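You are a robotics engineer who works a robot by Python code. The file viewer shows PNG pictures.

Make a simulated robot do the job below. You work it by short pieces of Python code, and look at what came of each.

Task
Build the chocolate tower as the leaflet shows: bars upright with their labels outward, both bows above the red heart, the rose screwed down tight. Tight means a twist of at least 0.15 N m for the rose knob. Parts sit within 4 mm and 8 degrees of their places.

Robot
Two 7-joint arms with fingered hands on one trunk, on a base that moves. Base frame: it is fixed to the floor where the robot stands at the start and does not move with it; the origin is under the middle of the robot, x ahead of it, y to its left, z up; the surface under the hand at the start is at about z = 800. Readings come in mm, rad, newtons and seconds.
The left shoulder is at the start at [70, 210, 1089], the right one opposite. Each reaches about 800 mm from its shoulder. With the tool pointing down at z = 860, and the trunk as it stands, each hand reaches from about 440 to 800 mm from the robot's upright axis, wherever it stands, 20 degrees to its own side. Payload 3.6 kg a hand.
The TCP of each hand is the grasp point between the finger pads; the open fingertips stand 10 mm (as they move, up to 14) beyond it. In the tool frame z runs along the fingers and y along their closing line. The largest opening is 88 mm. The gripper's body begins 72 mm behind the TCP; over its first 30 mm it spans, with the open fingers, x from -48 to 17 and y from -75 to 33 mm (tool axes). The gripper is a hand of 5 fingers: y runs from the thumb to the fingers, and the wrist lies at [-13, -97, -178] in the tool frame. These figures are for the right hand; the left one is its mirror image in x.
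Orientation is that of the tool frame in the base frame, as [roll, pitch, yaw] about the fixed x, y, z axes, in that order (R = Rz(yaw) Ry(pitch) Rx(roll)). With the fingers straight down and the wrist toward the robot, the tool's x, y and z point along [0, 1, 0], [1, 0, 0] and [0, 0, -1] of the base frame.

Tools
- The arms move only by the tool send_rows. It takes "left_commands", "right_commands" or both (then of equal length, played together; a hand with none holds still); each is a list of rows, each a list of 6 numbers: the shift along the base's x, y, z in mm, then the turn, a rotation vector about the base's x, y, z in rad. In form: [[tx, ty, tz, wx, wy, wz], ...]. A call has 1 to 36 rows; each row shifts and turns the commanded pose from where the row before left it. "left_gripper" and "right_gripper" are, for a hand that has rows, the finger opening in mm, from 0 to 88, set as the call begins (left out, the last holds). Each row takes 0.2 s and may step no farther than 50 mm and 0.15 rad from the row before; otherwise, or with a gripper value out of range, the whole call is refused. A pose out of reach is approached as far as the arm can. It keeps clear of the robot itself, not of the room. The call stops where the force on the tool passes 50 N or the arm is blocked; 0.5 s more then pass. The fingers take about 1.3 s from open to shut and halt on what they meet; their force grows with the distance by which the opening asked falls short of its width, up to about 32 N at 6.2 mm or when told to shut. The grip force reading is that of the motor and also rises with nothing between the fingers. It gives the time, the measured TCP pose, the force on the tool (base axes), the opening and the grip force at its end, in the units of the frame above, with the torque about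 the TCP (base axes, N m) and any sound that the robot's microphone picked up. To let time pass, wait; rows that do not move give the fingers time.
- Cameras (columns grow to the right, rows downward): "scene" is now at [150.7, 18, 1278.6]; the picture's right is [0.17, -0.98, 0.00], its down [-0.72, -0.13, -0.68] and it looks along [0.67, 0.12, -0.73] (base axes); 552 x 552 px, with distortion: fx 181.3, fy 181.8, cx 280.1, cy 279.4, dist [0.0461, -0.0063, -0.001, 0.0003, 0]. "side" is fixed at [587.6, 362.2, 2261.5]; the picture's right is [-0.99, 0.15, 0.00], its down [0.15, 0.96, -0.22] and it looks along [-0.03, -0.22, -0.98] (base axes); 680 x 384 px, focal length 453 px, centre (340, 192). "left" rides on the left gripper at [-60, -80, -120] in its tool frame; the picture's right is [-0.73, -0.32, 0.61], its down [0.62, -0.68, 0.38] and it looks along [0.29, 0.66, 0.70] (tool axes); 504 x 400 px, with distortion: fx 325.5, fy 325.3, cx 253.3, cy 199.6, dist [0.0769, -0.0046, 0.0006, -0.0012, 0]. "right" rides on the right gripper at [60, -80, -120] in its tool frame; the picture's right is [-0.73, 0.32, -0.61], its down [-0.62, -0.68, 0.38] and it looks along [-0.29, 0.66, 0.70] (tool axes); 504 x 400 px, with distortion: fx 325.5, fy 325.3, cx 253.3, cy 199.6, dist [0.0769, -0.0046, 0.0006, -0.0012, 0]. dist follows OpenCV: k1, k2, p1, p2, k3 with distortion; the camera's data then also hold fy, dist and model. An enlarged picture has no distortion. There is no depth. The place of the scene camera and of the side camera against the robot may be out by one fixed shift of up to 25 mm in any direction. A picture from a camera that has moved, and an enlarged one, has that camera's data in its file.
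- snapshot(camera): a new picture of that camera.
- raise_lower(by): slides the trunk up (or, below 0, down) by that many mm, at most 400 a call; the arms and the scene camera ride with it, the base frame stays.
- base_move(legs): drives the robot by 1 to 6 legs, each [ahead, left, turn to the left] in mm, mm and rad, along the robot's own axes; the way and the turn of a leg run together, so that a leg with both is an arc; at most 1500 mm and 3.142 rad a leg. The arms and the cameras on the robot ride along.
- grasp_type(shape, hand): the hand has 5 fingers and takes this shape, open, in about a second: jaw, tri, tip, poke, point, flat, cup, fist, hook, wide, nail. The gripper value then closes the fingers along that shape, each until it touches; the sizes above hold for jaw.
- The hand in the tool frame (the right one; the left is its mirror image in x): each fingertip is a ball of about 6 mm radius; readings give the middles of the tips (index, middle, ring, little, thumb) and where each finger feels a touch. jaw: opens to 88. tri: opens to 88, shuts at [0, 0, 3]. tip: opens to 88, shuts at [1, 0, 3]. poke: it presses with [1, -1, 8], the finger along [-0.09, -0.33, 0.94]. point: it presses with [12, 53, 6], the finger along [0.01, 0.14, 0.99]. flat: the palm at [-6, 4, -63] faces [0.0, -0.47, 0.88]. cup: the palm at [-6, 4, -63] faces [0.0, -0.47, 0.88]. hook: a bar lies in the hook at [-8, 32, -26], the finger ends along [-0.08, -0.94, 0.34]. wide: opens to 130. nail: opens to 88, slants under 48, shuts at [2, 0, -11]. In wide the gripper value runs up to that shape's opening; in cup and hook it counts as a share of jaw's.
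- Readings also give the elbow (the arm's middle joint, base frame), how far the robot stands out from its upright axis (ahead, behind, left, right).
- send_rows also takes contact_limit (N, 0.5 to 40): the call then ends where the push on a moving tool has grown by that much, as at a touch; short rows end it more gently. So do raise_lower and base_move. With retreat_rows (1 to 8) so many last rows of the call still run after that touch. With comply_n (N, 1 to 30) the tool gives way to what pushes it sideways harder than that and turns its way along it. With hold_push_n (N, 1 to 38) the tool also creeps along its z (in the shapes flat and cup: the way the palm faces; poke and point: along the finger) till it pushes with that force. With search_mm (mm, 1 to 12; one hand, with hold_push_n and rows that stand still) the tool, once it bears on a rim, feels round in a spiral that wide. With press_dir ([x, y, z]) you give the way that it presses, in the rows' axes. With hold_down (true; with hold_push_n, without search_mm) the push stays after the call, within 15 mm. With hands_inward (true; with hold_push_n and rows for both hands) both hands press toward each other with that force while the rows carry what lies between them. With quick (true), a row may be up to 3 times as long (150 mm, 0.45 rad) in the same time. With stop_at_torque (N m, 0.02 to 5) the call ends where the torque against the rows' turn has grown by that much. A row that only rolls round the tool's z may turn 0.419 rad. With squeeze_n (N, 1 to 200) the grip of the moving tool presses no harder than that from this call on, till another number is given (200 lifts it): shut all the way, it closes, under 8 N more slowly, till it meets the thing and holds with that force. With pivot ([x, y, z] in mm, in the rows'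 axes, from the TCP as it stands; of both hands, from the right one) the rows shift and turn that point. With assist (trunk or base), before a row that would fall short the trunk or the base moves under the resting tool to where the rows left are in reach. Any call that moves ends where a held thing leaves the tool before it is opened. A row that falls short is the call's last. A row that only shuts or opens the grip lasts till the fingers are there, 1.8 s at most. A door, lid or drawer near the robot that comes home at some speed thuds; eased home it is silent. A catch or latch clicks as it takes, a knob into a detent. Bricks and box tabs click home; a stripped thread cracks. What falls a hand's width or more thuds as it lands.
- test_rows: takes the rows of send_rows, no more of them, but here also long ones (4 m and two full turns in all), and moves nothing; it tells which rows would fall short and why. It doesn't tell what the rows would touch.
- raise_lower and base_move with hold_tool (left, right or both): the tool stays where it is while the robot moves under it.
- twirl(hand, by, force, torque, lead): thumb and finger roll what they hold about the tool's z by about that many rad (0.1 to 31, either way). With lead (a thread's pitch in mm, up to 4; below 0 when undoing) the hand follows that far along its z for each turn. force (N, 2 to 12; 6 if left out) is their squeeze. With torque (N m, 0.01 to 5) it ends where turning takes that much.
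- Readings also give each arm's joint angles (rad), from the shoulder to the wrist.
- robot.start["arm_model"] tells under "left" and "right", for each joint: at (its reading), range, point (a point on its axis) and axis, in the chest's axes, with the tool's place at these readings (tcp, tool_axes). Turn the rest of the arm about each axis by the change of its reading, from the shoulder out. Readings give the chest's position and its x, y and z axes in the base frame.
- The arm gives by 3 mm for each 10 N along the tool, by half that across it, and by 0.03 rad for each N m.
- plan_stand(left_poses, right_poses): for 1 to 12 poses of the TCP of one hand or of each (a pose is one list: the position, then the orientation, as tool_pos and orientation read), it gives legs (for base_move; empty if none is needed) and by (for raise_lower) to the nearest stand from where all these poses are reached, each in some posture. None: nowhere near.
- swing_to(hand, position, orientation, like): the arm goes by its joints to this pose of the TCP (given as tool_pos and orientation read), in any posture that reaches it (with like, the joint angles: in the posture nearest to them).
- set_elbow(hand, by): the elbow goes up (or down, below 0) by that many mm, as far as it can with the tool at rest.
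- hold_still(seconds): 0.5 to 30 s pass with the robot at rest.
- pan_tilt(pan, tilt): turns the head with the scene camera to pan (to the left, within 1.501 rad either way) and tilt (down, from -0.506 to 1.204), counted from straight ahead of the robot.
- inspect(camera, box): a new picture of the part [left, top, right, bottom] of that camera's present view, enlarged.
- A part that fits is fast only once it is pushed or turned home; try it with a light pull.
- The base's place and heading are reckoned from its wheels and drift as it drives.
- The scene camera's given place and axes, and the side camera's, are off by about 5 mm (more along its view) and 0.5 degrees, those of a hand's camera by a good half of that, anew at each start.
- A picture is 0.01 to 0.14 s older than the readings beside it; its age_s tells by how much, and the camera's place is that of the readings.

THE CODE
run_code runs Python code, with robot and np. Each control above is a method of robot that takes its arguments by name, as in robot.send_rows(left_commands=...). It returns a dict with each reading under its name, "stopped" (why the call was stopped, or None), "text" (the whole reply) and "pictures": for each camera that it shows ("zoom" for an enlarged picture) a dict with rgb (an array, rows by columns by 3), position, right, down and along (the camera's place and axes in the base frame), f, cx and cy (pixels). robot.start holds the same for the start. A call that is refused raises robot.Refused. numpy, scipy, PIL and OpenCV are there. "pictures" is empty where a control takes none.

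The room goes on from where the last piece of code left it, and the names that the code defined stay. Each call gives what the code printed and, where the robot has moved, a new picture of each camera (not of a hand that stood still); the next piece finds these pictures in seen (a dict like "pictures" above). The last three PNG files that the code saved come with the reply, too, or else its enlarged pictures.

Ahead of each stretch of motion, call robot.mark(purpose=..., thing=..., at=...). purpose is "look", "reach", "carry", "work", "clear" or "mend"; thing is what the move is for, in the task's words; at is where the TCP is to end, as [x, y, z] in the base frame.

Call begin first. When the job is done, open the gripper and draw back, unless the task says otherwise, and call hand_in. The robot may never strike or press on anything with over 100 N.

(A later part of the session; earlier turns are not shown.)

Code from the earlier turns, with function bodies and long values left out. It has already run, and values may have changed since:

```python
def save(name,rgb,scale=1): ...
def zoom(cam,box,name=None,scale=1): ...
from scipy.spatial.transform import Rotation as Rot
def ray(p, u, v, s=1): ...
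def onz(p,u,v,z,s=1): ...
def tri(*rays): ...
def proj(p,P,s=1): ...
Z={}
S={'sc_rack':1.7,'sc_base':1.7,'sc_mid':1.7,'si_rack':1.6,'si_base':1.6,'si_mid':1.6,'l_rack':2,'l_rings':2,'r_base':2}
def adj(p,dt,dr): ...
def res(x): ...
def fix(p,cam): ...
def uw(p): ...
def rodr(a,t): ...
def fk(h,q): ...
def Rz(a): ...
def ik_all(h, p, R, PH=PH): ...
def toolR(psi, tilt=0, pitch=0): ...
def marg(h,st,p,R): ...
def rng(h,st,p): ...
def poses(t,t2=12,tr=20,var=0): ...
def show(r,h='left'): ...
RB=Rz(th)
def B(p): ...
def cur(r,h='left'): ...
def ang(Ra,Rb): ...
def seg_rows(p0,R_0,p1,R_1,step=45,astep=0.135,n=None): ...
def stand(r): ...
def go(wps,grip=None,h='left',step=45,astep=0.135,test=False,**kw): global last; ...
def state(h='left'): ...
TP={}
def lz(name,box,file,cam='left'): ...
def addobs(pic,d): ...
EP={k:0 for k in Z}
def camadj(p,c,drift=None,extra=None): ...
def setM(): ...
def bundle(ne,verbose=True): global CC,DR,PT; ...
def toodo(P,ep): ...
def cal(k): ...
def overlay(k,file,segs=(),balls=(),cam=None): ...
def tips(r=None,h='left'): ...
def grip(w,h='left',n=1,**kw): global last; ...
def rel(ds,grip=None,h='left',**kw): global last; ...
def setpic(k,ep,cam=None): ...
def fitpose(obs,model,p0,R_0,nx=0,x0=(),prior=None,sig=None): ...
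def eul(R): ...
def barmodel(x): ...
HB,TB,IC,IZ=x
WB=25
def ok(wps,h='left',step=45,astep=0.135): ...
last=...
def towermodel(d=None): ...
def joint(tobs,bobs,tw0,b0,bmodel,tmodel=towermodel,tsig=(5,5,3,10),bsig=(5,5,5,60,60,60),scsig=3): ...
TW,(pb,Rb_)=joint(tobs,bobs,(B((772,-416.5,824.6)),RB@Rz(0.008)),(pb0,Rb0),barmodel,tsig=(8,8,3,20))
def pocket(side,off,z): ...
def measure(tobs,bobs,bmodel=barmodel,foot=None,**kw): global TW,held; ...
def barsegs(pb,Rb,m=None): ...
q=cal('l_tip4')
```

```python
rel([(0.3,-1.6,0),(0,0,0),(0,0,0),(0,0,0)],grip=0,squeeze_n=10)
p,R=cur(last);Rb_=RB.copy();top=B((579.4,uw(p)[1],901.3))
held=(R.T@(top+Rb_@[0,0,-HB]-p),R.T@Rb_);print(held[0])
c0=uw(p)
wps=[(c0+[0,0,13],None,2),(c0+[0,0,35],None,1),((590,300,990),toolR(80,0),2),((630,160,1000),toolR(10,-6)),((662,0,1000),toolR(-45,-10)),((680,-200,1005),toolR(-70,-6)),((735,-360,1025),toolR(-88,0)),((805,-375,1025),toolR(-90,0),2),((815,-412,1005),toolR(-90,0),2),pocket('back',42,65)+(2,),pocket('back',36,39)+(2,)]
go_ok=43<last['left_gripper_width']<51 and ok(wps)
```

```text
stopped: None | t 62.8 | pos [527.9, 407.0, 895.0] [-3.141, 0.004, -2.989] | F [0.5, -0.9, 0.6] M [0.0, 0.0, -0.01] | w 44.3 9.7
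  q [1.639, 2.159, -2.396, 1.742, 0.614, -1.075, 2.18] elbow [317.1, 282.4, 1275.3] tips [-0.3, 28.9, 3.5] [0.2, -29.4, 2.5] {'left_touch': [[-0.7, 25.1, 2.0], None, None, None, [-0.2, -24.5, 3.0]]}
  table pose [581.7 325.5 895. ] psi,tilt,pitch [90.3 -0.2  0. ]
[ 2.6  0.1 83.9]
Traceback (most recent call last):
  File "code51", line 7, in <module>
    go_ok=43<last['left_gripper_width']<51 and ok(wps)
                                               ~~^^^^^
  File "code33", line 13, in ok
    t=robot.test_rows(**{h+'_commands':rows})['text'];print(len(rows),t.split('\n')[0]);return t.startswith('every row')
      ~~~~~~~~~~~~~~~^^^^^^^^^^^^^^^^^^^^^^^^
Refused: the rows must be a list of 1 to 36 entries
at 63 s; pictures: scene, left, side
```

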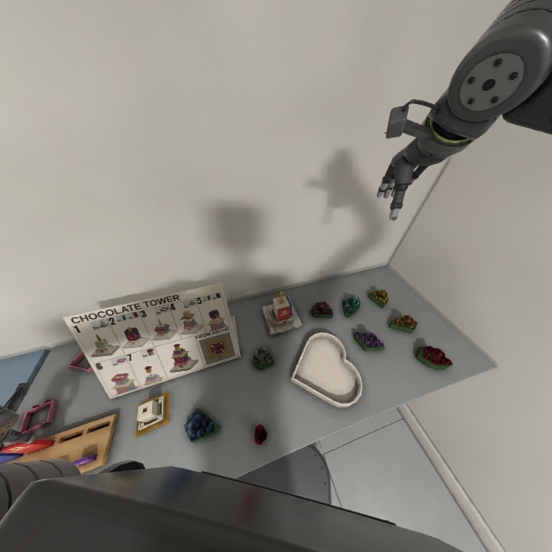

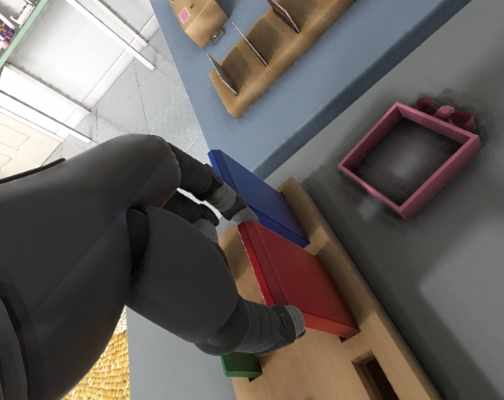

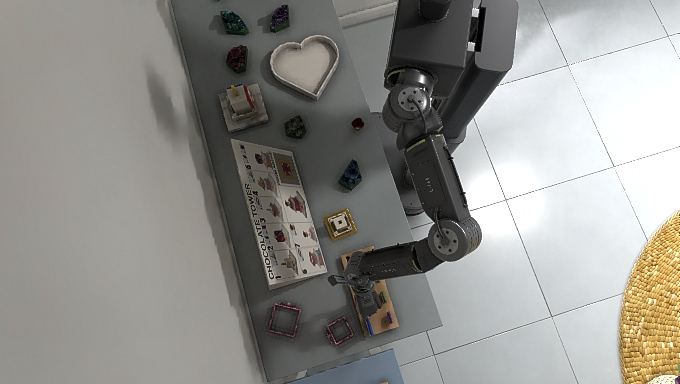

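```python
def ok(wps,h='left'):
    p,R=cur(last,h);rows=[]
    for w_ in wps:
        p1=B(w_[0]);R1=RB@w_[1] if w_[1] is not None else R
        rows+=seg_rows(p,R,p1,R1,70,0.25);p,R=p1,R1
    t=robot.test_rows(**{h+'_commands':rows})['text'];print(len(rows),t.split('\n')[0]);return t.startswith('every row')
def go(wps,grip=None,h='left',step=46,astep=0.14,**kw):
    global last
    p,R=cur(last,h);rows=[]
    for w_ in wps:
        p1=B(w_[0]);R1=RB@w_[1] if w_[1] is not None else R
        rr=seg_rows(p,R,p1,R1,step,astep)
        if len(w_)>2 and w_[2]>len(rr): rr=seg_rows(p,R,p1,R1,n=w_[2])
        rows+=rr;p,R=p1,R1
    chunks=[rows] if len(rows)<=36 else [rows[:len(rows)-8],rows[len(rows)-8:]] if len(rows)<=44 else [rows[:36],rows[36:]]
    for i,c_ in enumerate(chunks):
        a={h+'_commands':c_}
        if grip is not None and i==0:a[h+'_gripper']=grip
        last=robot.send_rows(**a,**kw)
        if last['stopped']: break
    print(len(rows),'rows');show(last,h);state(h);return last
top=p+B((0.2,-0.3,5.7));held=(R.T@(top+Rb_@[0,0,-HB]-p),R.T@Rb_)
def leafclear(r=None):
    r=r or last;p,R=cur(r);Wc=uw(p+R@[12.6,-96.9,-177.8]);E=uw(np.array(r['left_elbow']))
    pts=Wc+np.linspace(0,1,30)[:,None]*(E-Wc)
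    edge=np.array([[802,w,1068] for w in np.linspace(-219,197,60)]+[[802-151*s,-219,1068-261*s] for s in np.linspace(0,1,40)])
    return round(float(np.linalg.norm(pts[:,None]-edge[None],axis=2).min()),1)
wps=[(c0+[0,0,13],None,2),(c0+[0,0,35],None,1),((590,300,990),toolR(80,0),2),((630,160,1000),toolR(10,-6)),((662,0,1000),toolR(-45,-10)),((680,-200,1005),toolR(-70,-6)),((735,-360,1025),toolR(-88,0)),((805,-375,1025),toolR(-90,0),2),((815,-412,1005),toolR(-90,0),2),pocket('back',42,70)+(2,),pocket('back',36,40)+(2,)]
if ok(wps):
    robot.mark(purpose='carry',thing='red bar (back)',at=B(pocket('back',32,3)[0]).tolist())
    go(wps);print('forearm axis to leaflet',leafclear())
    lz('l_h7',[215,185,420,385],'a.png')
    Z['sc_tw7']=zoom('scene',[255,283,315,343],'c.png',1.7);S['sc_tw7']=1.7
    EP.update(sc_tw7=2,l_h7=2);setM()
```

```text
23 left hand would fall short: row 19, 20, 21, 22, 23 (row 19: joint 1, 2 at its end (1 is at the shoulder); short by 34.0 mm and 0.017 rad; another posture of the arm reaches the last pose; with assist the robot looks for a place from which the rows are in reach)
at 63 s; pictures: scene, side
```

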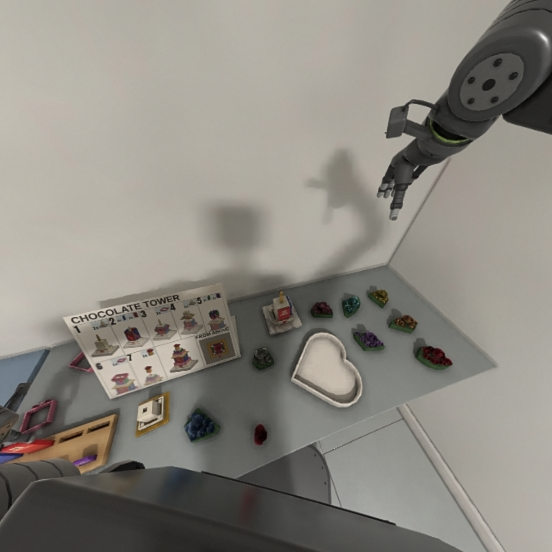

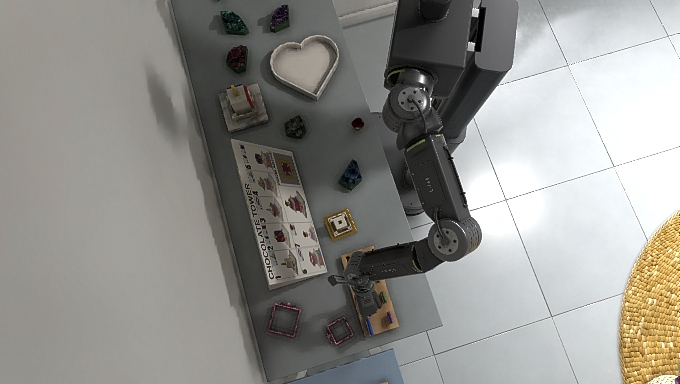

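```python
def mkrows(wps,h='left',step=48,astep=0.145):
    p,R=cur(last,h);rows=[]
    for w_ in wps:
        p1=B(w_[0]);R1=RB@w_[1] if w_[1] is not None else R
        rr=seg_rows(p,R,p1,R1,step,astep)
        if len(w_)>2 and w_[2]>len(rr): rr=seg_rows(p,R,p1,R1,n=w_[2])
        rows+=rr;p,R=p1,R1
    return rows
def tst(wps,h='left'):
    rows=mkrows(wps,h);t=robot.test_rows(**{h+'_commands':rows[:36]})['text'].split('\n')[0];print(len(rows),t[:170]);return t.startswith('every row')
head=[(c0+[0,0,13],None,2),(c0+[0,0,35],None,1)]
tail=[((735,-360,1025),toolR(-88,0)),((805,-375,1025),toolR(-90,0))]
V_={
'a':[((590,300,990),toolR(80,0)),((630,160,1000),toolR(10,-6)),((662,0,1000),toolR(-45,-10)),((680,-200,1005),toolR(-70,-6))],
'b':[((590,300,985),toolR(70,0)),((630,160,985),toolR(0,0)),((662,0,985),toolR(-55,-5)),((680,-200,985),toolR(-70,0))],
'c':[((595,290,985),toolR(60,0)),((630,170,985),toolR(-20,-5)),((660,0,980),toolR(-70,-10)),((680,-200,985),toolR(-80,-5))],
'd':[((595,290,985),toolR(70,0)),((640,150,990),toolR(30,-10)),((665,0,990),toolR(-15,-15)),((685,-200,995),toolR(-55,-10))],
}
for k,v in V_.items(): print(k,end=' ');tst(head+v+tail)
```

```text
a 32 left hand would fall short: row 31, 32 (row 31: joint 1, 2 at its end (1 is at the shoulder); short by 32.0 mm and 0.017 rad; another posture of the arm reaches the last 
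b 33 left hand would fall short: row 32, 33 (row 32: joint 1, 2 at its end (1 is at the shoulder); short by 35.0 mm and 0.017 rad; another posture of the arm reaches the last 
c 35 every row is in reach
d 29 every row is in reach
at 63 s; pictures: scene, side
```

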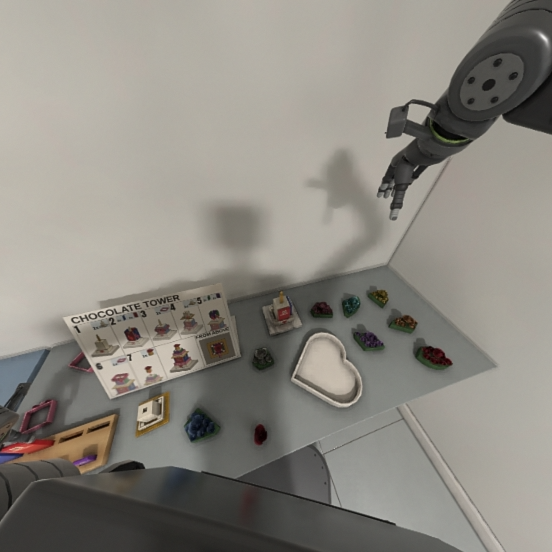

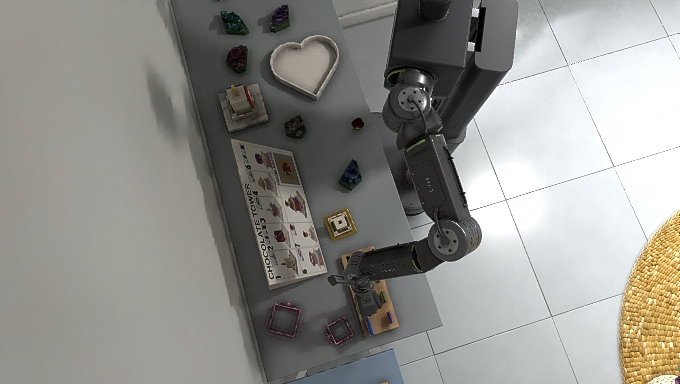

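```python
def run(wps,grip=None,h='left',**kw):
    global last
    rows=mkrows(wps,h);a={h+'_commands':rows}
    if grip is not None:a[h+'_gripper']=grip
    last=robot.send_rows(**a,**kw);show(last,h);state(h);return last
robot.mark(purpose='carry',thing='red bar (back)',at=B(pocket('back',32,3)[0]).tolist())
run(head+V_['d']+tail[:1])
wps=[tail[1],((815,-412,1005),toolR(-90,0),2),pocket('back',42,70)+(2,),pocket('back',36,42)+(2,)]
if last['stopped'] is None and last['left_joint angles'][1]<1.5 and tst(wps):
    run(wps);print('forearm axis to leaflet',leafclear())
    lz('l_h7',[215,185,420,385],'a.png')
    Z['sc_tw7']=zoom('scene',[255,283,315,343],'c.png',1.7);S['sc_tw7']=1.7
    EP.update(sc_tw7=2,l_h7=2);setM()
```

```text
stopped: None | t 69.6 | pos [780.1, -250.0, 1029.3] [-3.134, 0.0, 0.178] | F [-0.6, 0.5, -0.3] M [-0.01, -0.03, 0.01] | w 43.8 10.0
  q [1.157, 0.834, -1.33, 1.749, 1.424, -0.92, -0.232] elbow [642.7, 110.2, 1222.0] tips [-0.3, 28.9, 3.5] [-0.6, -27.6, 3.1] {'left_touch': [[0.5, 25.6, 2.3], None, None, None, [-1.3, -23.8, 2.5]]}
  table pose [ 735.2 -361.3 1029.3] psi,tilt,pitch [-88.2   0.    0.4]
8 every row is in reach
stopped: None | t 72.4 | pos [858.5, -297.1, 948.1] [3.139, 0.002, 0.162] | F [-0.1, 0.3, -0.8] M [0.0, -0.04, 0.0] | w 43.6 9.8
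  q [1.096, 0.496, -1.311, 1.11, 1.578, -0.859, -0.667] elbow [655.1, 12.9, 1185.2] tips [-0.3, 28.9, 3.5] [-0.2, -29.0, 2.8] {'left_touch': [[-0.2, 25.9, 3.0], None, None, None, [0.0, -24.1, 3.3]]}
  table pose [ 805.9 -419.3  948.1] psi,tilt,pitch [-89.1  -0.1  -0.1]
forearm axis to leaflet 88.3
at 72 s; pictures: scene, left, side, a.png, c.png
```

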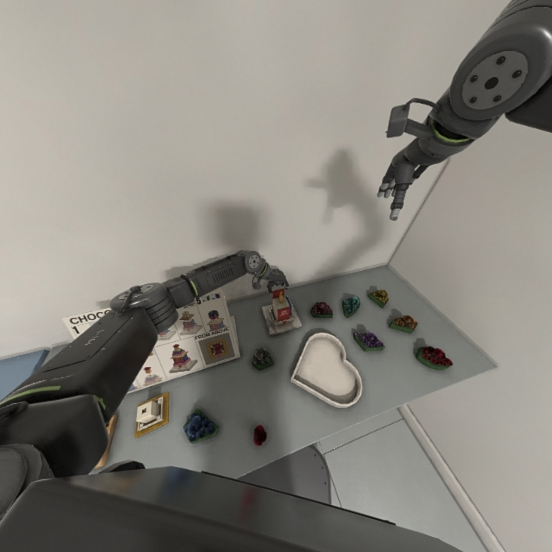

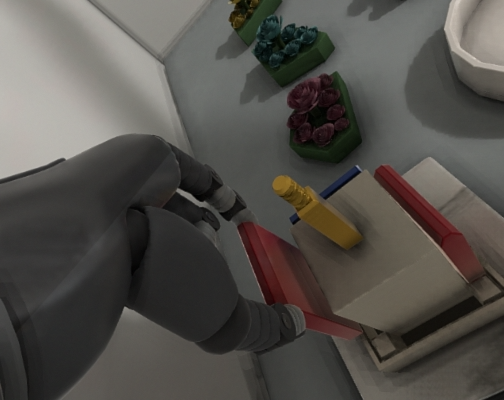

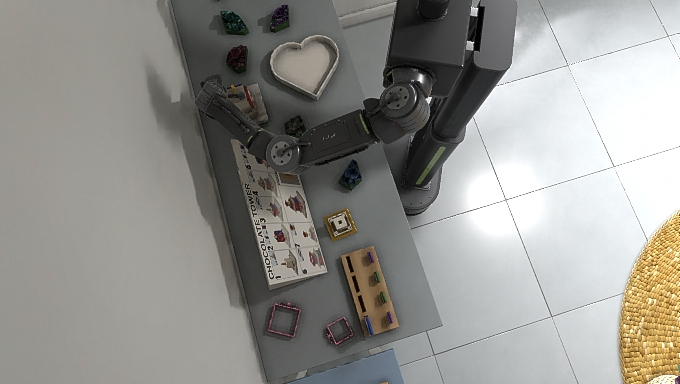

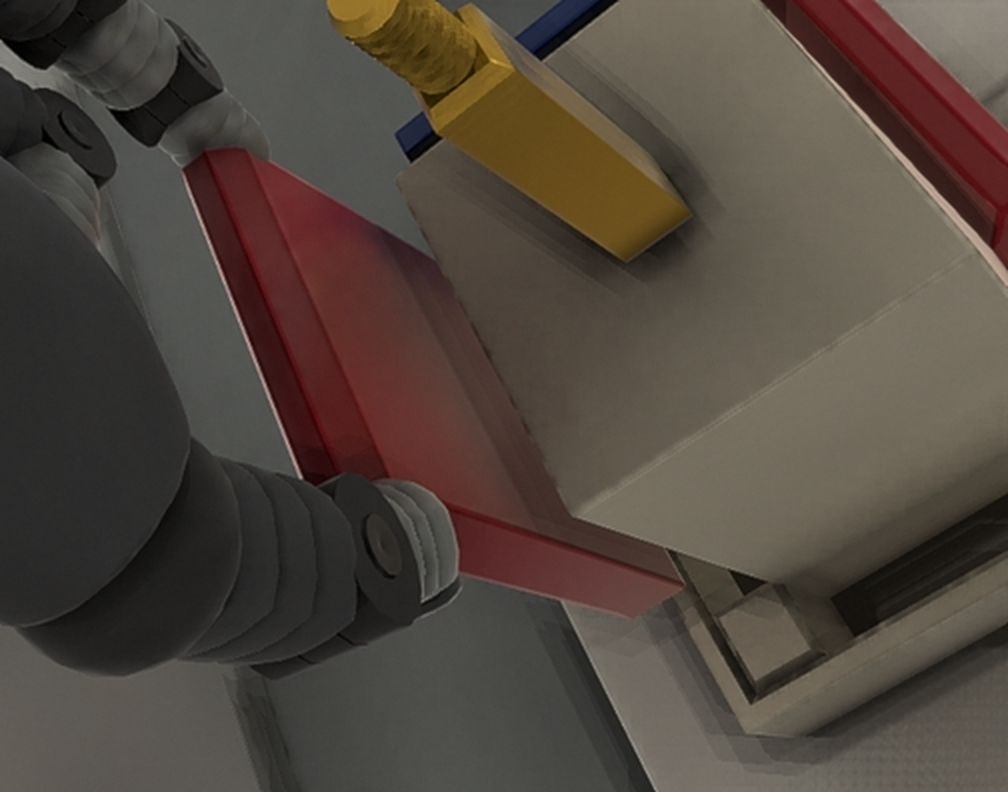

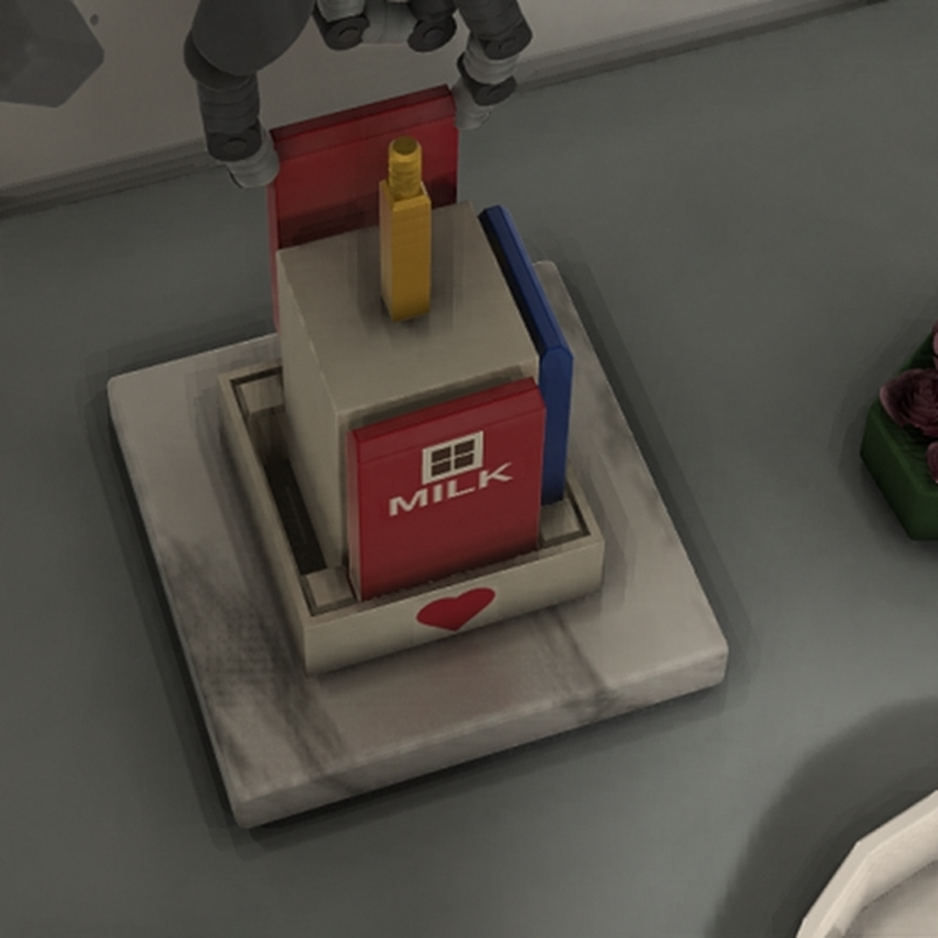

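```python
def barmodel(x):
    H,T,w,ic,iz=x if len(x) else (HB,TB,WB,IC,IZ)
    return dict(icTL=(-.2,ic,-iz),icTR=(-.2,-ic,-iz),icBL=(-.2,ic,-iz-2*ic),icBR=(-.2,-ic,-iz-2*ic),chR=(0,-w+.4,-4.4),chL=(0,w-.4,-4.4),cbR=(T,-w+.4,-4.4),cbL=(T,w-.4,-4.4),bkR=(6.8,-w+1.3,0),bkL=(6.8,w-1.3,0),rgR=(2.8,-w+1.3,0),rgL=(2.8,w-1.3,0),botL=(0,w,-H),botR=(0,-w,-H),botLb=(T,w,-H),botRb=(T,-w,-H))
tobs={'l_h7':dict(core_BR=(397,178),core_BL=(574,518),core_FL=(977,250),tray_BL=(750,733)),
      'sc_tw7':dict(core_FL=(337,413),core_BL=(278,251),core_BR=(471,201),tray_FL=(305,619),tray_FR=(603,538),tray_BL=(218,376),trayb_FL=(310,673),rodtip=(405,150))}
bobs={'l_h7':dict(rgL=(184,169),bkL=(206,152),cbL=(249,149),botRb=(682,585),botR=(635,617)),
      'sc_tw7':dict(rgR=(271,130),rgL=(447,85))}
measure(tobs,bobs,bmodel=barmodel,tsig=(2,2,2,6),bsig=(3,3,2,30,30,30))
def heldsegs():
    p,R=cur(last);Rb=R@held[1];pb=p+R@held[0]-Rb@[TB/2,0,-HB];m=barmodel(());P=lambda n:pb+Rb@np.array(m[n],float)
    return [(P(a_),P(b_)) for a_,b_ in [('cbL','cbR'),('cbL','botLb'),('cbR','botRb'),('chR','botR'),('botR','botRb'),('bkL','bkR'),('rgL','rgR')]]
def twsegs():
    m=towermodel();P=lambda n:TW[0]+TW[1]@np.array(m[n],float);o=['FL','FR','BR','BL']
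    return [(P(k+o[i]),P(k+o[(i+1)%4])) for k in('tray_','core_') for i in range(4)]
overlay('l_h7','a.png',segs=heldsegs()+twsegs())
```

```text
l_h7 {'core_BR': [0.1, 0.1], 'core_BL': [0.2, -0.5], 'core_FL': [0.0, 0.2], 'tray_BL': [-0.3, 0.2]}
  sc_tw7 {'core_FL': [0.6, -0.4], 'core_BL': [0.3, 0.1], 'core_BR': [-0.7, 0.2], 'tray_FL': [0.1, 1.7], 'tray_FR': [-0.2, 0.1], 'tray_BL': [0.3, -0.5], 'trayb_FL': [-0.6, 0.1], 'rodtip': [0.1, -1.1]}
  l_h7 {'rgL': [0.1, 0.2], 'bkL': [0.2, 0.0], 'cbL': [-0.9, -0.3], 'botRb': [0.5, 0.1], 'botR': [-0.4, -0.1]}
  sc_tw7 {'rgR': [0.0, 0.0], 'rgL': [-0.1, 0.3]}
tower [ 769.4 -418.6  824.7] [0.72, 0.0, 0.0] | part [ 812.5 -418.8  952.6] [179.9, 1.06, 0.78] | scene shift [-0.9  1.   1.8]
foot in tool [ 3.7  0.6 85.8] foot in tower [40.  -2.  37.6] top in tower [ 38.4  -0.8 127.8]
at 72 s; pictures: a.png
```

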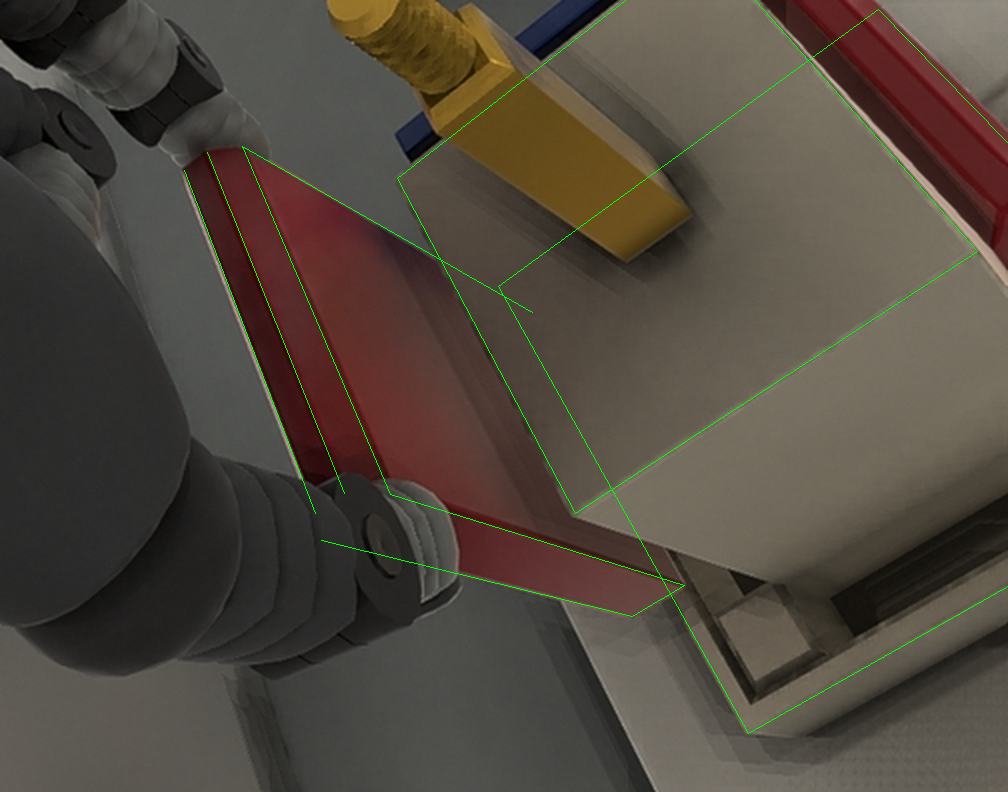

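```python
run([pocket('back',32.3,31)+(3,)])
lz('l_h8',[215,185,420,385],'a.png');lz('l_h8b',[330,290,420,380],'b.png')
Z['sc_tw8']=zoom('scene',[255,283,315,343],'c.png',1.7);S['sc_tw8']=1.7
EP.update(sc_tw8=2,l_h8=2,l_h8b=2);setM()
overlay('l_h8','a.png',segs=heldsegs()+twsegs())
```

```text
stopped: None | t 73.5 | pos [852.5, -298.6, 941.4] [-3.13, 0.02, 0.169] | F [0.3, 0.5, -0.9] M [-0.03, -0.02, -0.02] | w 43.6 10.2
  q [1.089, 0.494, -1.321, 1.121, 1.562, -0.859, -0.632] elbow [658.5, 17.0, 1185.0] tips [-0.3, 28.9, 3.5] [-0.3, -28.4, 3.1] {'left_touch': [[0.5, 26.1, 3.1], None, None, None, [-0.6, -24.3, 2.8]]}
  table pose [ 799.7 -419.9  941.4] psi,tilt,pitch [-88.7  -1.1   0.7]
at 74 s; pictures: scene, left, side, b.png, c.png, a.png
```

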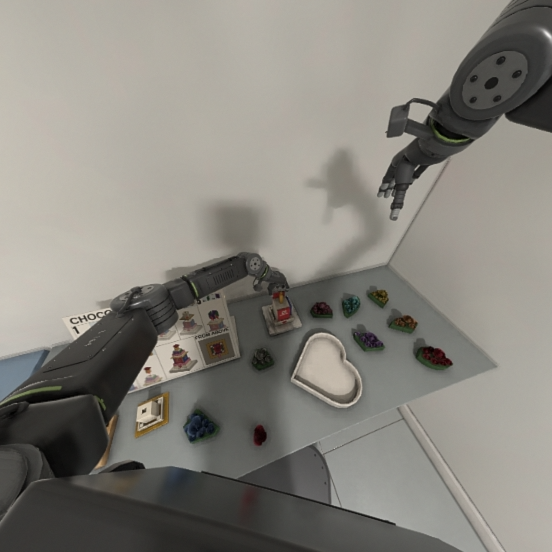

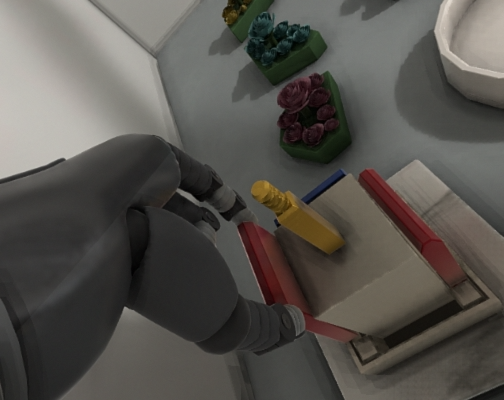

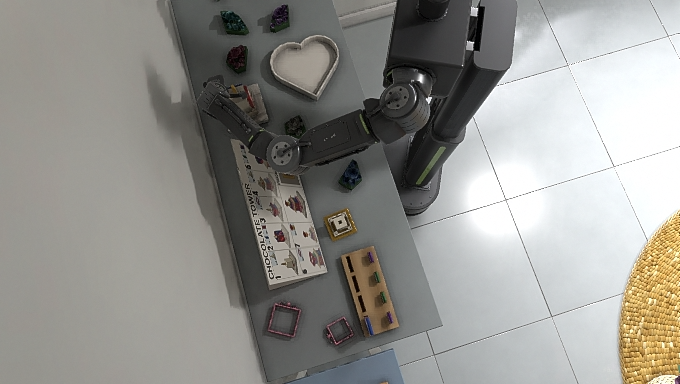

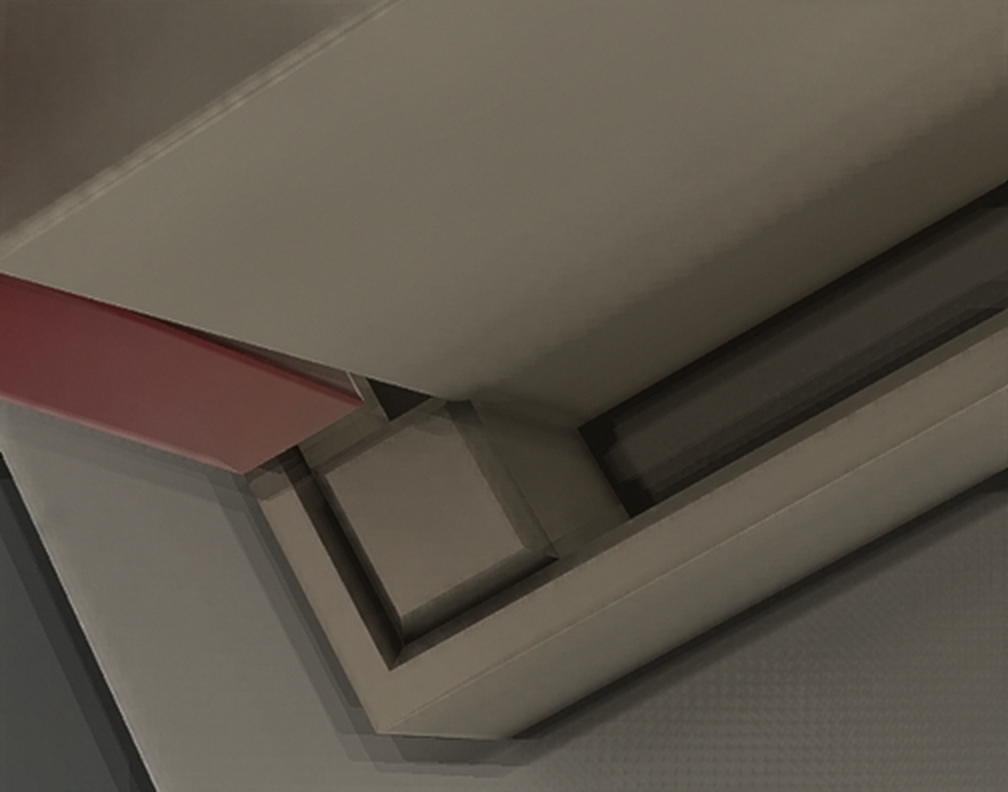

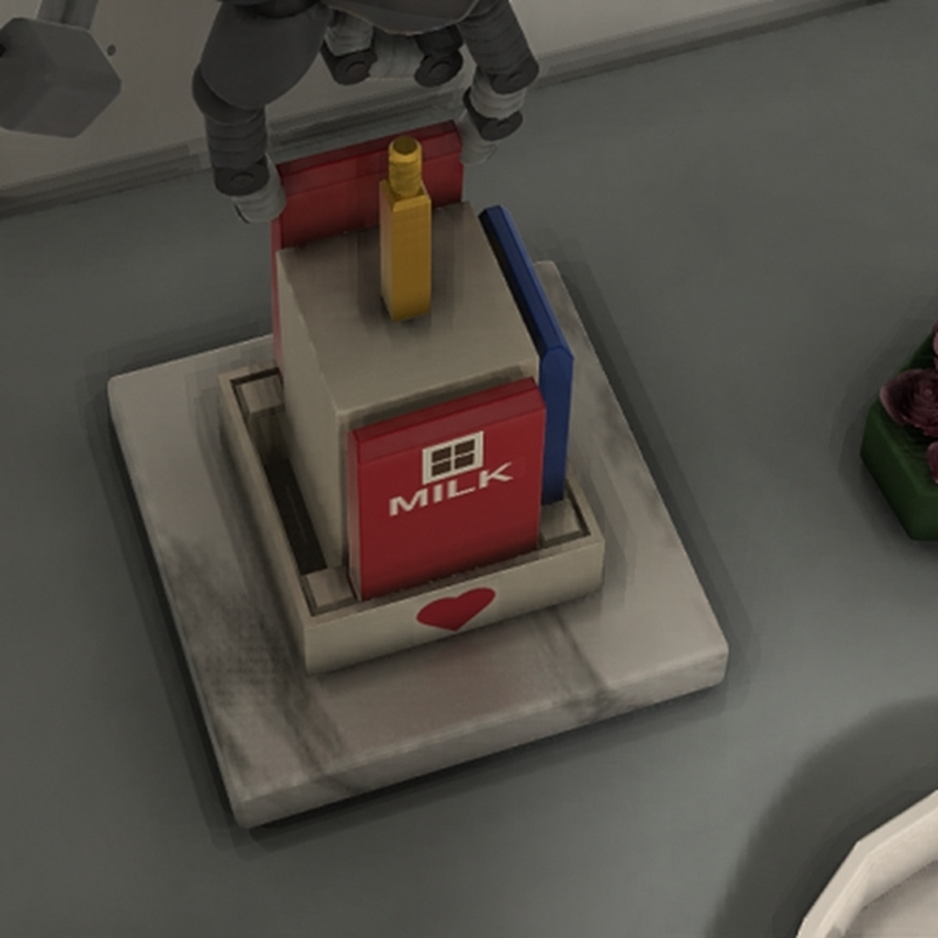

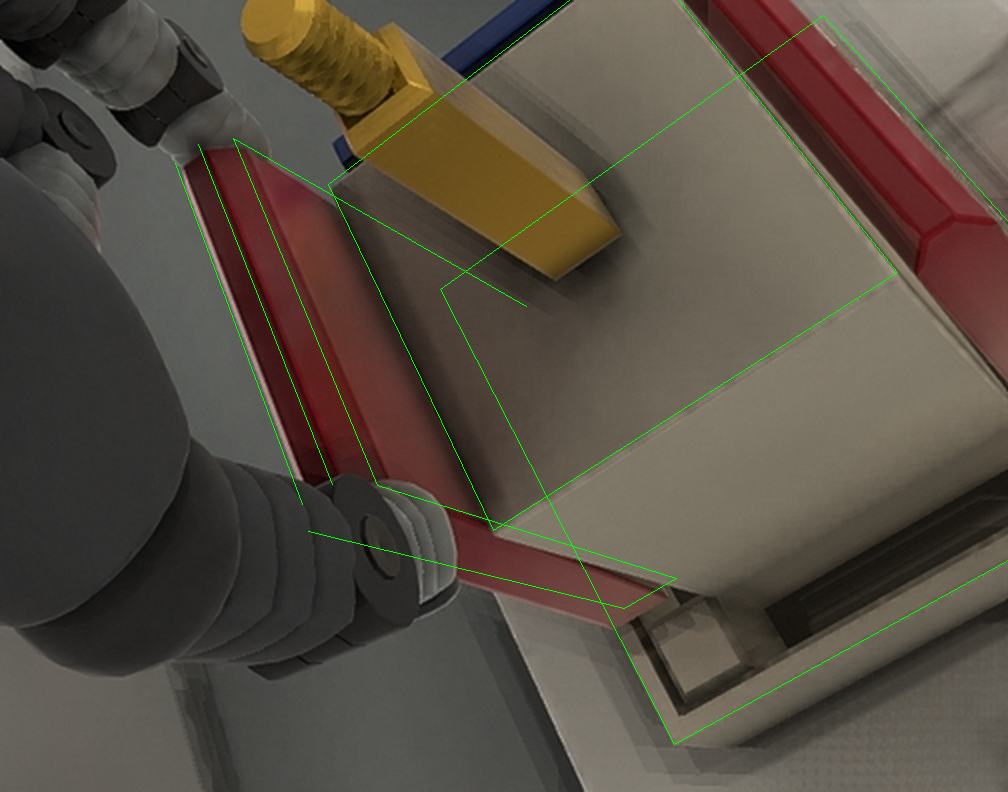

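```python
for k in TP:
    if k in Z: print(k,np.round(TP[k][1].T@(Z[k]['position']-TP[k][0]),1),end='; ')
print()
tobs={'l_h8':dict(core_BR=(329,186),core_BL=(494,532),core_FL=(897,272),tray_BL=(675,745)),'l_h8b':dict(tray_BL=(379,733)),
      'sc_tw8':dict(core_FL=(337,413),core_BL=(278,251),core_BR=(471,201),tray_FL=(305,619),tray_FR=(603,538),tray_BL=(218,376),trayb_FL=(310,673),rodtip=(405,150))}
bobs={'l_h8':dict(rgL=(184,169),bkL=(206,152),botRb=(666,598),botR=(619,628)),'l_h8b':dict(botRb=(362,403),botR=(244,474)),
      'sc_tw8':dict(rgR=(278,166),rgL=(453,121))}
measure(tobs,bobs,bmodel=barmodel,tsig=(2,2,2,6),bsig=(3,3,2,30,30,30))
overlay('l_h8','a.png',segs=heldsegs()+twsegs())
```

```text
l_rack [ -59.5  -79.7 -119.5]; l_rings [ -59.5  -79.7 -119.5]; l_bar [ -59.5  -79.7 -119.5]; l_small [ -59.5  -79.7 -119.5]; l_rk1 [ -61.4  -80.  -120.6]; l_b4 [ -59.9  -81.1 -120.8]; l_t2 [ -59.9  -81.1 -120.8]; l_tip [ -59.9  -81.1 -120.8]; l_tip2 [ -59.8  -79.8 -119.7]; l_h1 [ -59.8  -80.9 -122.2]; l_h1b [ -59.8  -80.9 -122.2]; l_tw2 [ -60.4  -79.7 -119.9]; l_h2 [ -60.4  -79.7 -119.9]; l_h3 [ -60.7  -79.6 -120.8]; l_tw3 [ -60.7  -79.6 -120.8]; l_h4 [ -58.8  -79.8 -121.3]; l_b3 [ -58.6  -78.8 -121.3]; l_tip3 [ -58.4  -79.  -119.5]; l_h5 [ -58.2  -79.6 -120.6]; l_tw5 [ -58.2  -79.6 -120.6]; l_h6 [ -59.   -80.2 -120.1]; l_b2 [ -60.1  -78.4 -120. ]; l_sring [ -60.1  -78.4 -120. ]; l_tip4 [ -61.   -80.1 -120.3]; l_h7 [ -59.4  -79.7 -119.9]; l_h8 [ -60.5  -80.7 -119. ]; l_h8b [ -60.5  -80.7 -119. ]; 
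  l_h8 {'core_BR': [0.1, -0.0], 'core_BL': [0.1, -0.1], 'core_FL': [0.0, 0.1], 'tray_BL': [0.1, -0.0]}
  l_h8b {'tray_BL': [-0.0, -0.0]}
  sc_tw8 {'core_FL': [0.6, -0.4], 'core_BL': [0.3, 0.2], 'core_BR': [-0.8, 0.1], 'tray_FL': [0.1, 1.7], 'tray_FR': [-0.2, -0.0], 'tray_BL': [0.2, -0.5], 'trayb_FL': [-0.5, 0.2], 'rodtip': [0.1, -1.1]}
  l_h8 {'rgL': [-0.2, 0.1], 'bkL': [0.0, -0.1], 'botRb': [0.3, -0.0], 'botR': [-0.6, 0.1]}
  l_h8b {'botRb': [0.0, 0.1], 'botR': [0.0, -0.1]}
  sc_tw8 {'rgR': [0.1, -0.0], 'rgL': [-0.0, 0.3]}
tower [ 769.6 -418.6  824.3] [0.81, 0.0, 0.0] | part [ 806.2 -418.6  945.2] [-179.36, 2.05, -0.54] | scene shift [-0.9  1.   1.5]
foot in tool [ 6.7 -1.  86.4] foot in tower [35.1  0.3 30.6] top in tower [ 31.8  -0.5 120.8]
at 74 s; pictures: a.png
```

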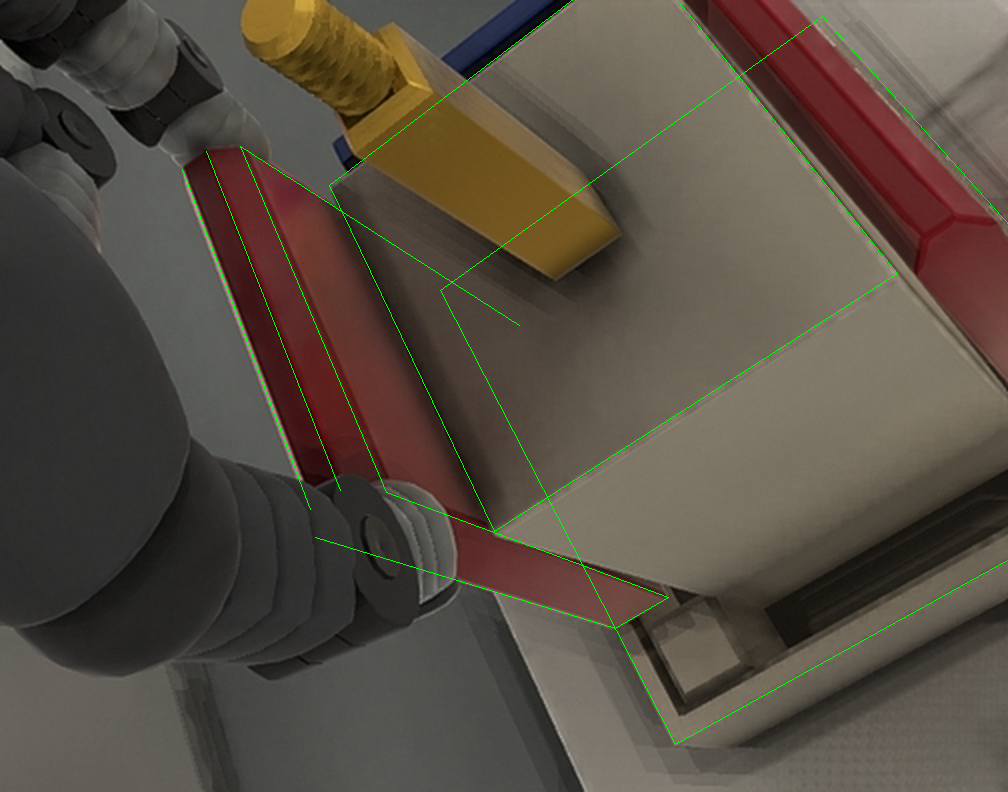

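```python
Ms=[TP[k][1].T@np.array([p_['right'],p_['down'],p_['along']]).T for k,p_ in [('l_rack',robot.start['pictures']['left'])]]
# camera axes in the tool frame: it looks at a point on the tool's z axis
al=np.array([0.29,0.66,0.70]);print(Ms[0].round(3).tolist())
Mnow=cur(last)[1].T@np.array([seen['left'][k] for k in('right','down','along')]).T;print(Mnow.round(3).tolist())
def ortho(A): U_,_,Vt=np.linalg.svd(A);return U_@Vt
MC={'left':ortho((Ms[0]+Mnow)/2)};MC['right']=np.diag([-1,1,1])@MC['left']@np.diag([-1,1,1])
OC={'left':np.array([-60,-80,-120.]),'right':np.array([60,-80,-120.])}
def cur_raw(r,h='left'):
    return np.array(r[h+'_tool_pos']),Rot.from_euler('xyz',r[h+'_orientation']).as_matrix()
def cur(r,h='left'):
    c=r['pictures'].get(h) if r.get('pictures') else None
    if c is None:
        if r is not last: return cur_raw(r,h)
        if '_cam' not in r or h not in r['_cam']: r.setdefault('_cam',{})[h]=robot.snapshot(camera=h)['pictures'][h]
        c=r['_cam'][h]
    R=ortho(np.array([c['right'],c['down'],c['along']]).T)@MC[h].T
    return np.array(c['position'])-R@OC[h],R
pr,Rr=cur_raw(last);footw=pr+Rr@held[0];Rbw=Rr@held[1]
p,R=cur(last);print(uw(pr),uw(p),np.degrees(ang(Rr,R)).round(2).tolist())
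held=(R.T@(footw-p),R.T@Rbw);print(held[0])
def lean(pose,deg,side):
    """turn a tool pose about the TCP so that the foot swings toward the core"""
    a_=dict(front=0,right=90,back=180,left=-90)[side];ax=RB.T@TW[1]@Rz(np.radians(a_))@[0,1,0]
    return pose[0],Rot.from_rotvec(-ax*np.radians(deg)).as_matrix()@pose[1]
w_=lean(pocket('back',31.7,28.5),0.3,'back')
run([w_+(5,)],contact_limit=3)
lz('l_h9',[215,185,420,385],'a.png');lz('l_h9b',[330,290,420,380],'b.png')
EP.update(l_h9=2,l_h9b=2);setM()
overlay('l_h9','a.png',segs=heldsegs()+twsegs())
```

```text
[[-0.727, 0.623, 0.29], [-0.322, -0.682, 0.657], [0.607, 0.384, 0.696]]
[[-0.726, 0.623, 0.292], [-0.322, -0.683, 0.655], [0.608, 0.382, 0.697]]
[ 799.7 -419.9  941.4] [ 799.3 -419.1  940.4] [0.04, -0.03, 0.03]
[ 7.  -0.2 85.4]
stopped: None | t 74.8 | pos [851.2, -297.5, 940.2] [-3.139, 0.061, 0.17] | F [1.9, 0.1, 0.3] M [0.0, 0.0, -0.03] | w 43.6 9.4
  q [1.08, 0.478, -1.295, 1.073, 1.616, -0.883, -0.681] elbow [656.2, 8.6, 1181.7] tips [-0.3, 28.9, 3.5] [0.2, -29.3, 2.5] {'left_touch': [[0.4, 26.1, 2.4], None, None, None, [0.2, -23.2, 2.9]]}
  table pose [ 800.5 -418.6  940.9] psi,tilt,pitch [-88.8  -3.5  -0. ]
at 75 s; pictures: scene, side, b.png, a.png
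```

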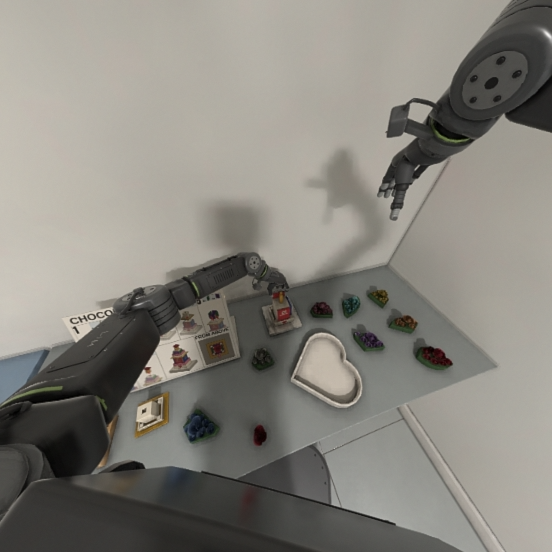

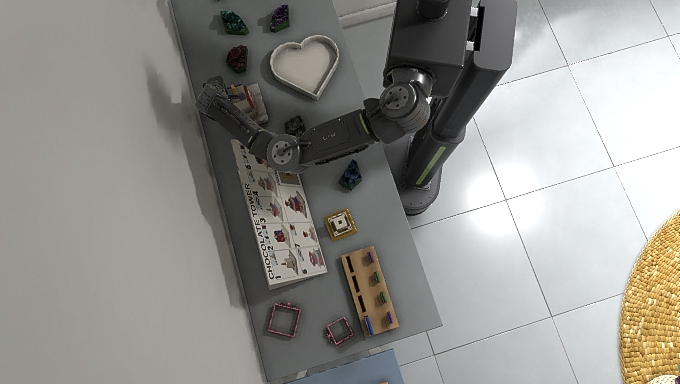

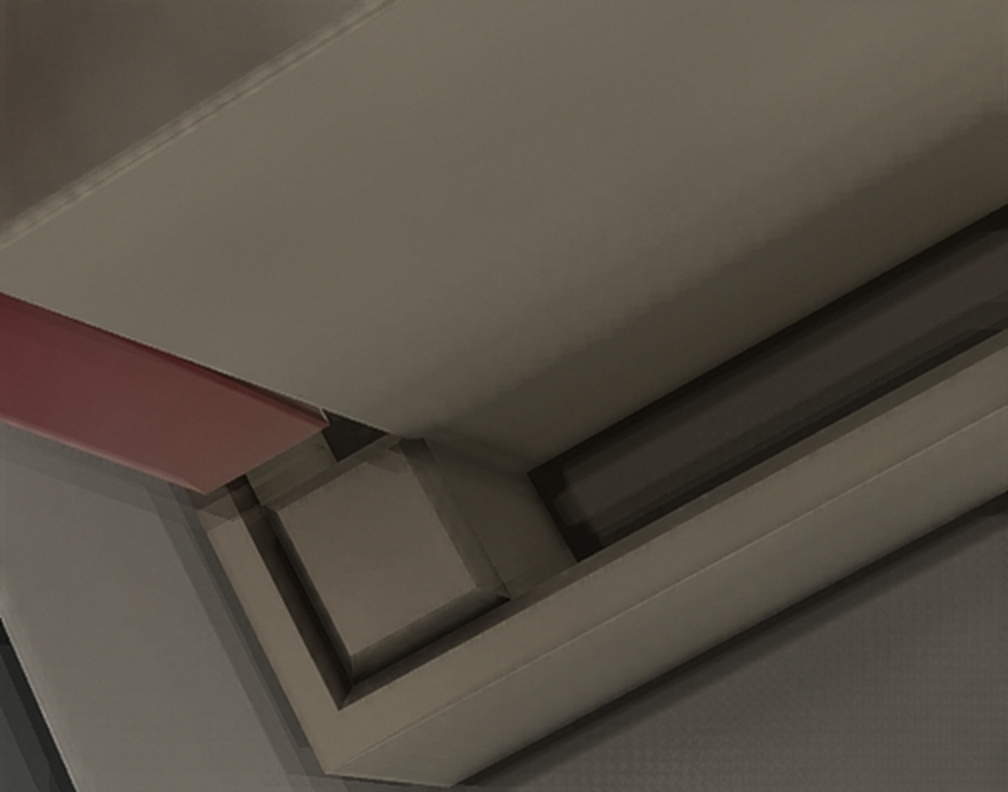

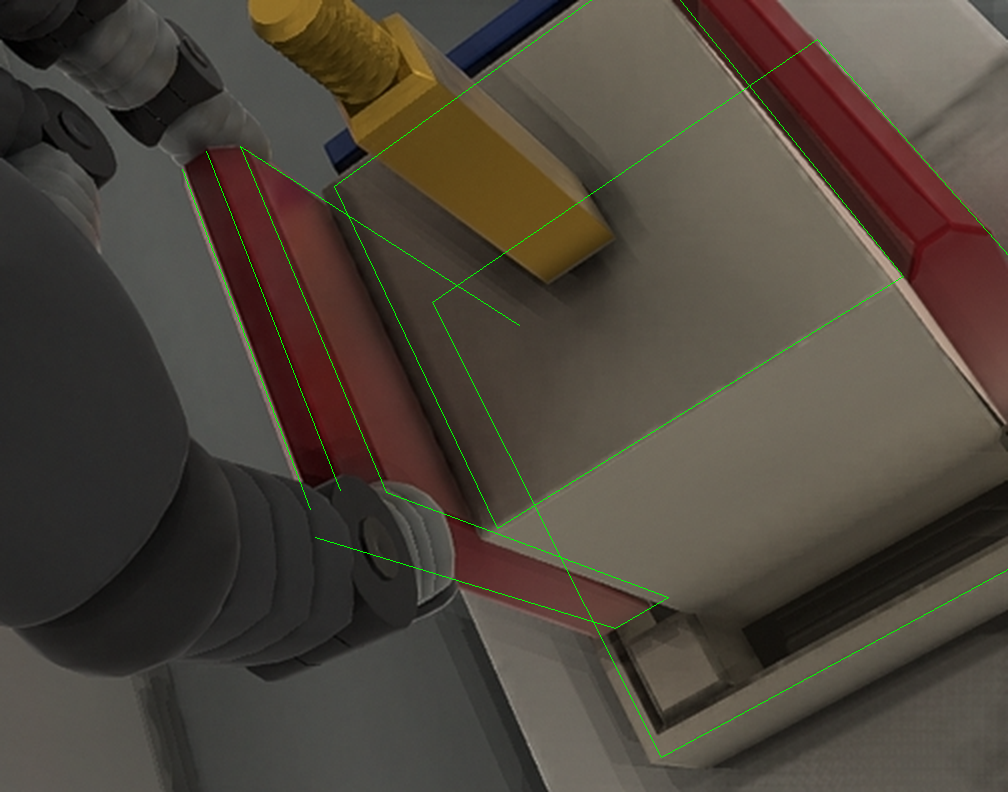

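```python
Z['sc_tw9']=zoom('scene',[255,283,315,343],'c.png',1.7);S['sc_tw9']=1.7;EP['sc_tw9']=2;setM()
tobs={'l_h9':dict(core_BR=(322,189),core_BL=(481,536),core_FL=(893,279),tray_BL=(652,763)),'l_h9b':dict(tray_BL=(327,774))}
bobs={'l_h9':dict(rgL=(184,167),bkL=(206,150),botRb=(652,606),botR=(604,637)),'l_h9b':dict(botRb=(329,424),botR=(205,495))}
measure(tobs,bobs,bmodel=barmodel,tsig=(2,2,1,3),bsig=(2,2,0.7,15,40,15))
overlay('l_h9','a.png',segs=heldsegs()+twsegs())
print(last['text'])
```

```text
l_h9 {'core_BR': [0.0, -0.0], 'core_BL': [0.3, -0.3], 'core_FL': [-0.2, 0.2], 'tray_BL': [0.0, 0.1]}
  l_h9b {'tray_BL': [-0.0, 0.0]}
  l_h9 {'rgL': [-0.1, 0.1], 'bkL': [0.1, -0.0], 'botRb': [0.1, 0.2], 'botR': [-0.8, 0.0]}
  l_h9b {'botRb': [-0.1, 0.1], 'botR': [0.3, -0.2]}
tower [ 770.8 -418.3  825.9] [0.84, 0.0, 0.0] | part [ 807.3 -418.3  945.6] [-179.23, 1.59, 0.02] | scene shift [0. 0. 0.]
foot in tool [ 9.9 -0.2 85.2] foot in tower [34.2 -0.6 29.4] top in tower [ 31.7  -0.5 119.6]
clock: 74.8
left_tool_pos: [851.2, -297.5, 940.2]
left_orientation: [-3.139, 0.061, 0.17]
left_wrist_force: [1.9, 0.1, 0.3]
left_moment: [0.0, 0.0, -0.03]
left_gripper_width: 43.6
left_gripper_force: 9.4
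left_shape: tip
left_fingertips: [[-0.3, 28.9, 3.5], [7.1, -0.6, -49.7], [20.6, -3.3, -55.2], [31.2, -4.3, -58.6], [0.2, -29.3, 2.5]]
left_touch: [[0.4, 26.1, 2.4], -, -, -, [0.2, -23.2, 2.9]]
left_joint angles: [1.08, 0.478, -1.295, 1.073, 1.616, -0.883, -0.681]
left_elbow: [656.2, 8.6, 1181.7]
right_tool_pos: [722.3, -504.4, 1343.9]
right_orientation: [-3.139, 0.002, 1.246]
right_wrist_force: [0.5, 0.2, -0.5]
right_moment: [-0.01, 0.04, -0.01]
right_gripper_width: 87.6
right_gripper_force: 0.0
right_shape: jaw
right_fingertips: [[4.1, 48.9, 1.8], [-8.4, 49.9, 2.6], [-22.8, 49.7, -0.4], [-35.8, 48.1, -15.3], [-0.9, -49.5, 0.5]]
right_joint angles: [2.196, 0.672, -1.717, 1.684, 1.534, -1.415, 1.016]
right_elbow: [388.6, -645.1, 1456.2]
left joints allow a turn about the tool's z of: [0.524, -2.443]
trunk travel left (down, up): [-844.0, 96.0]
robot x, y, heading: [242.9, -197.3, -0.322]
stands out: [668.0, 267.0, 400.0, 448.0]
chest position: [246.6, -199.0, 1308.5]
chest axes: [[0.9476, -0.3193, -0.0035], [0.3193, 0.9476, 0.0001], [0.0033, -0.0012, 1.0]]
head pan, tilt: [0.175, 0.822]
at 75 s; pictures: c.png, a.png
```

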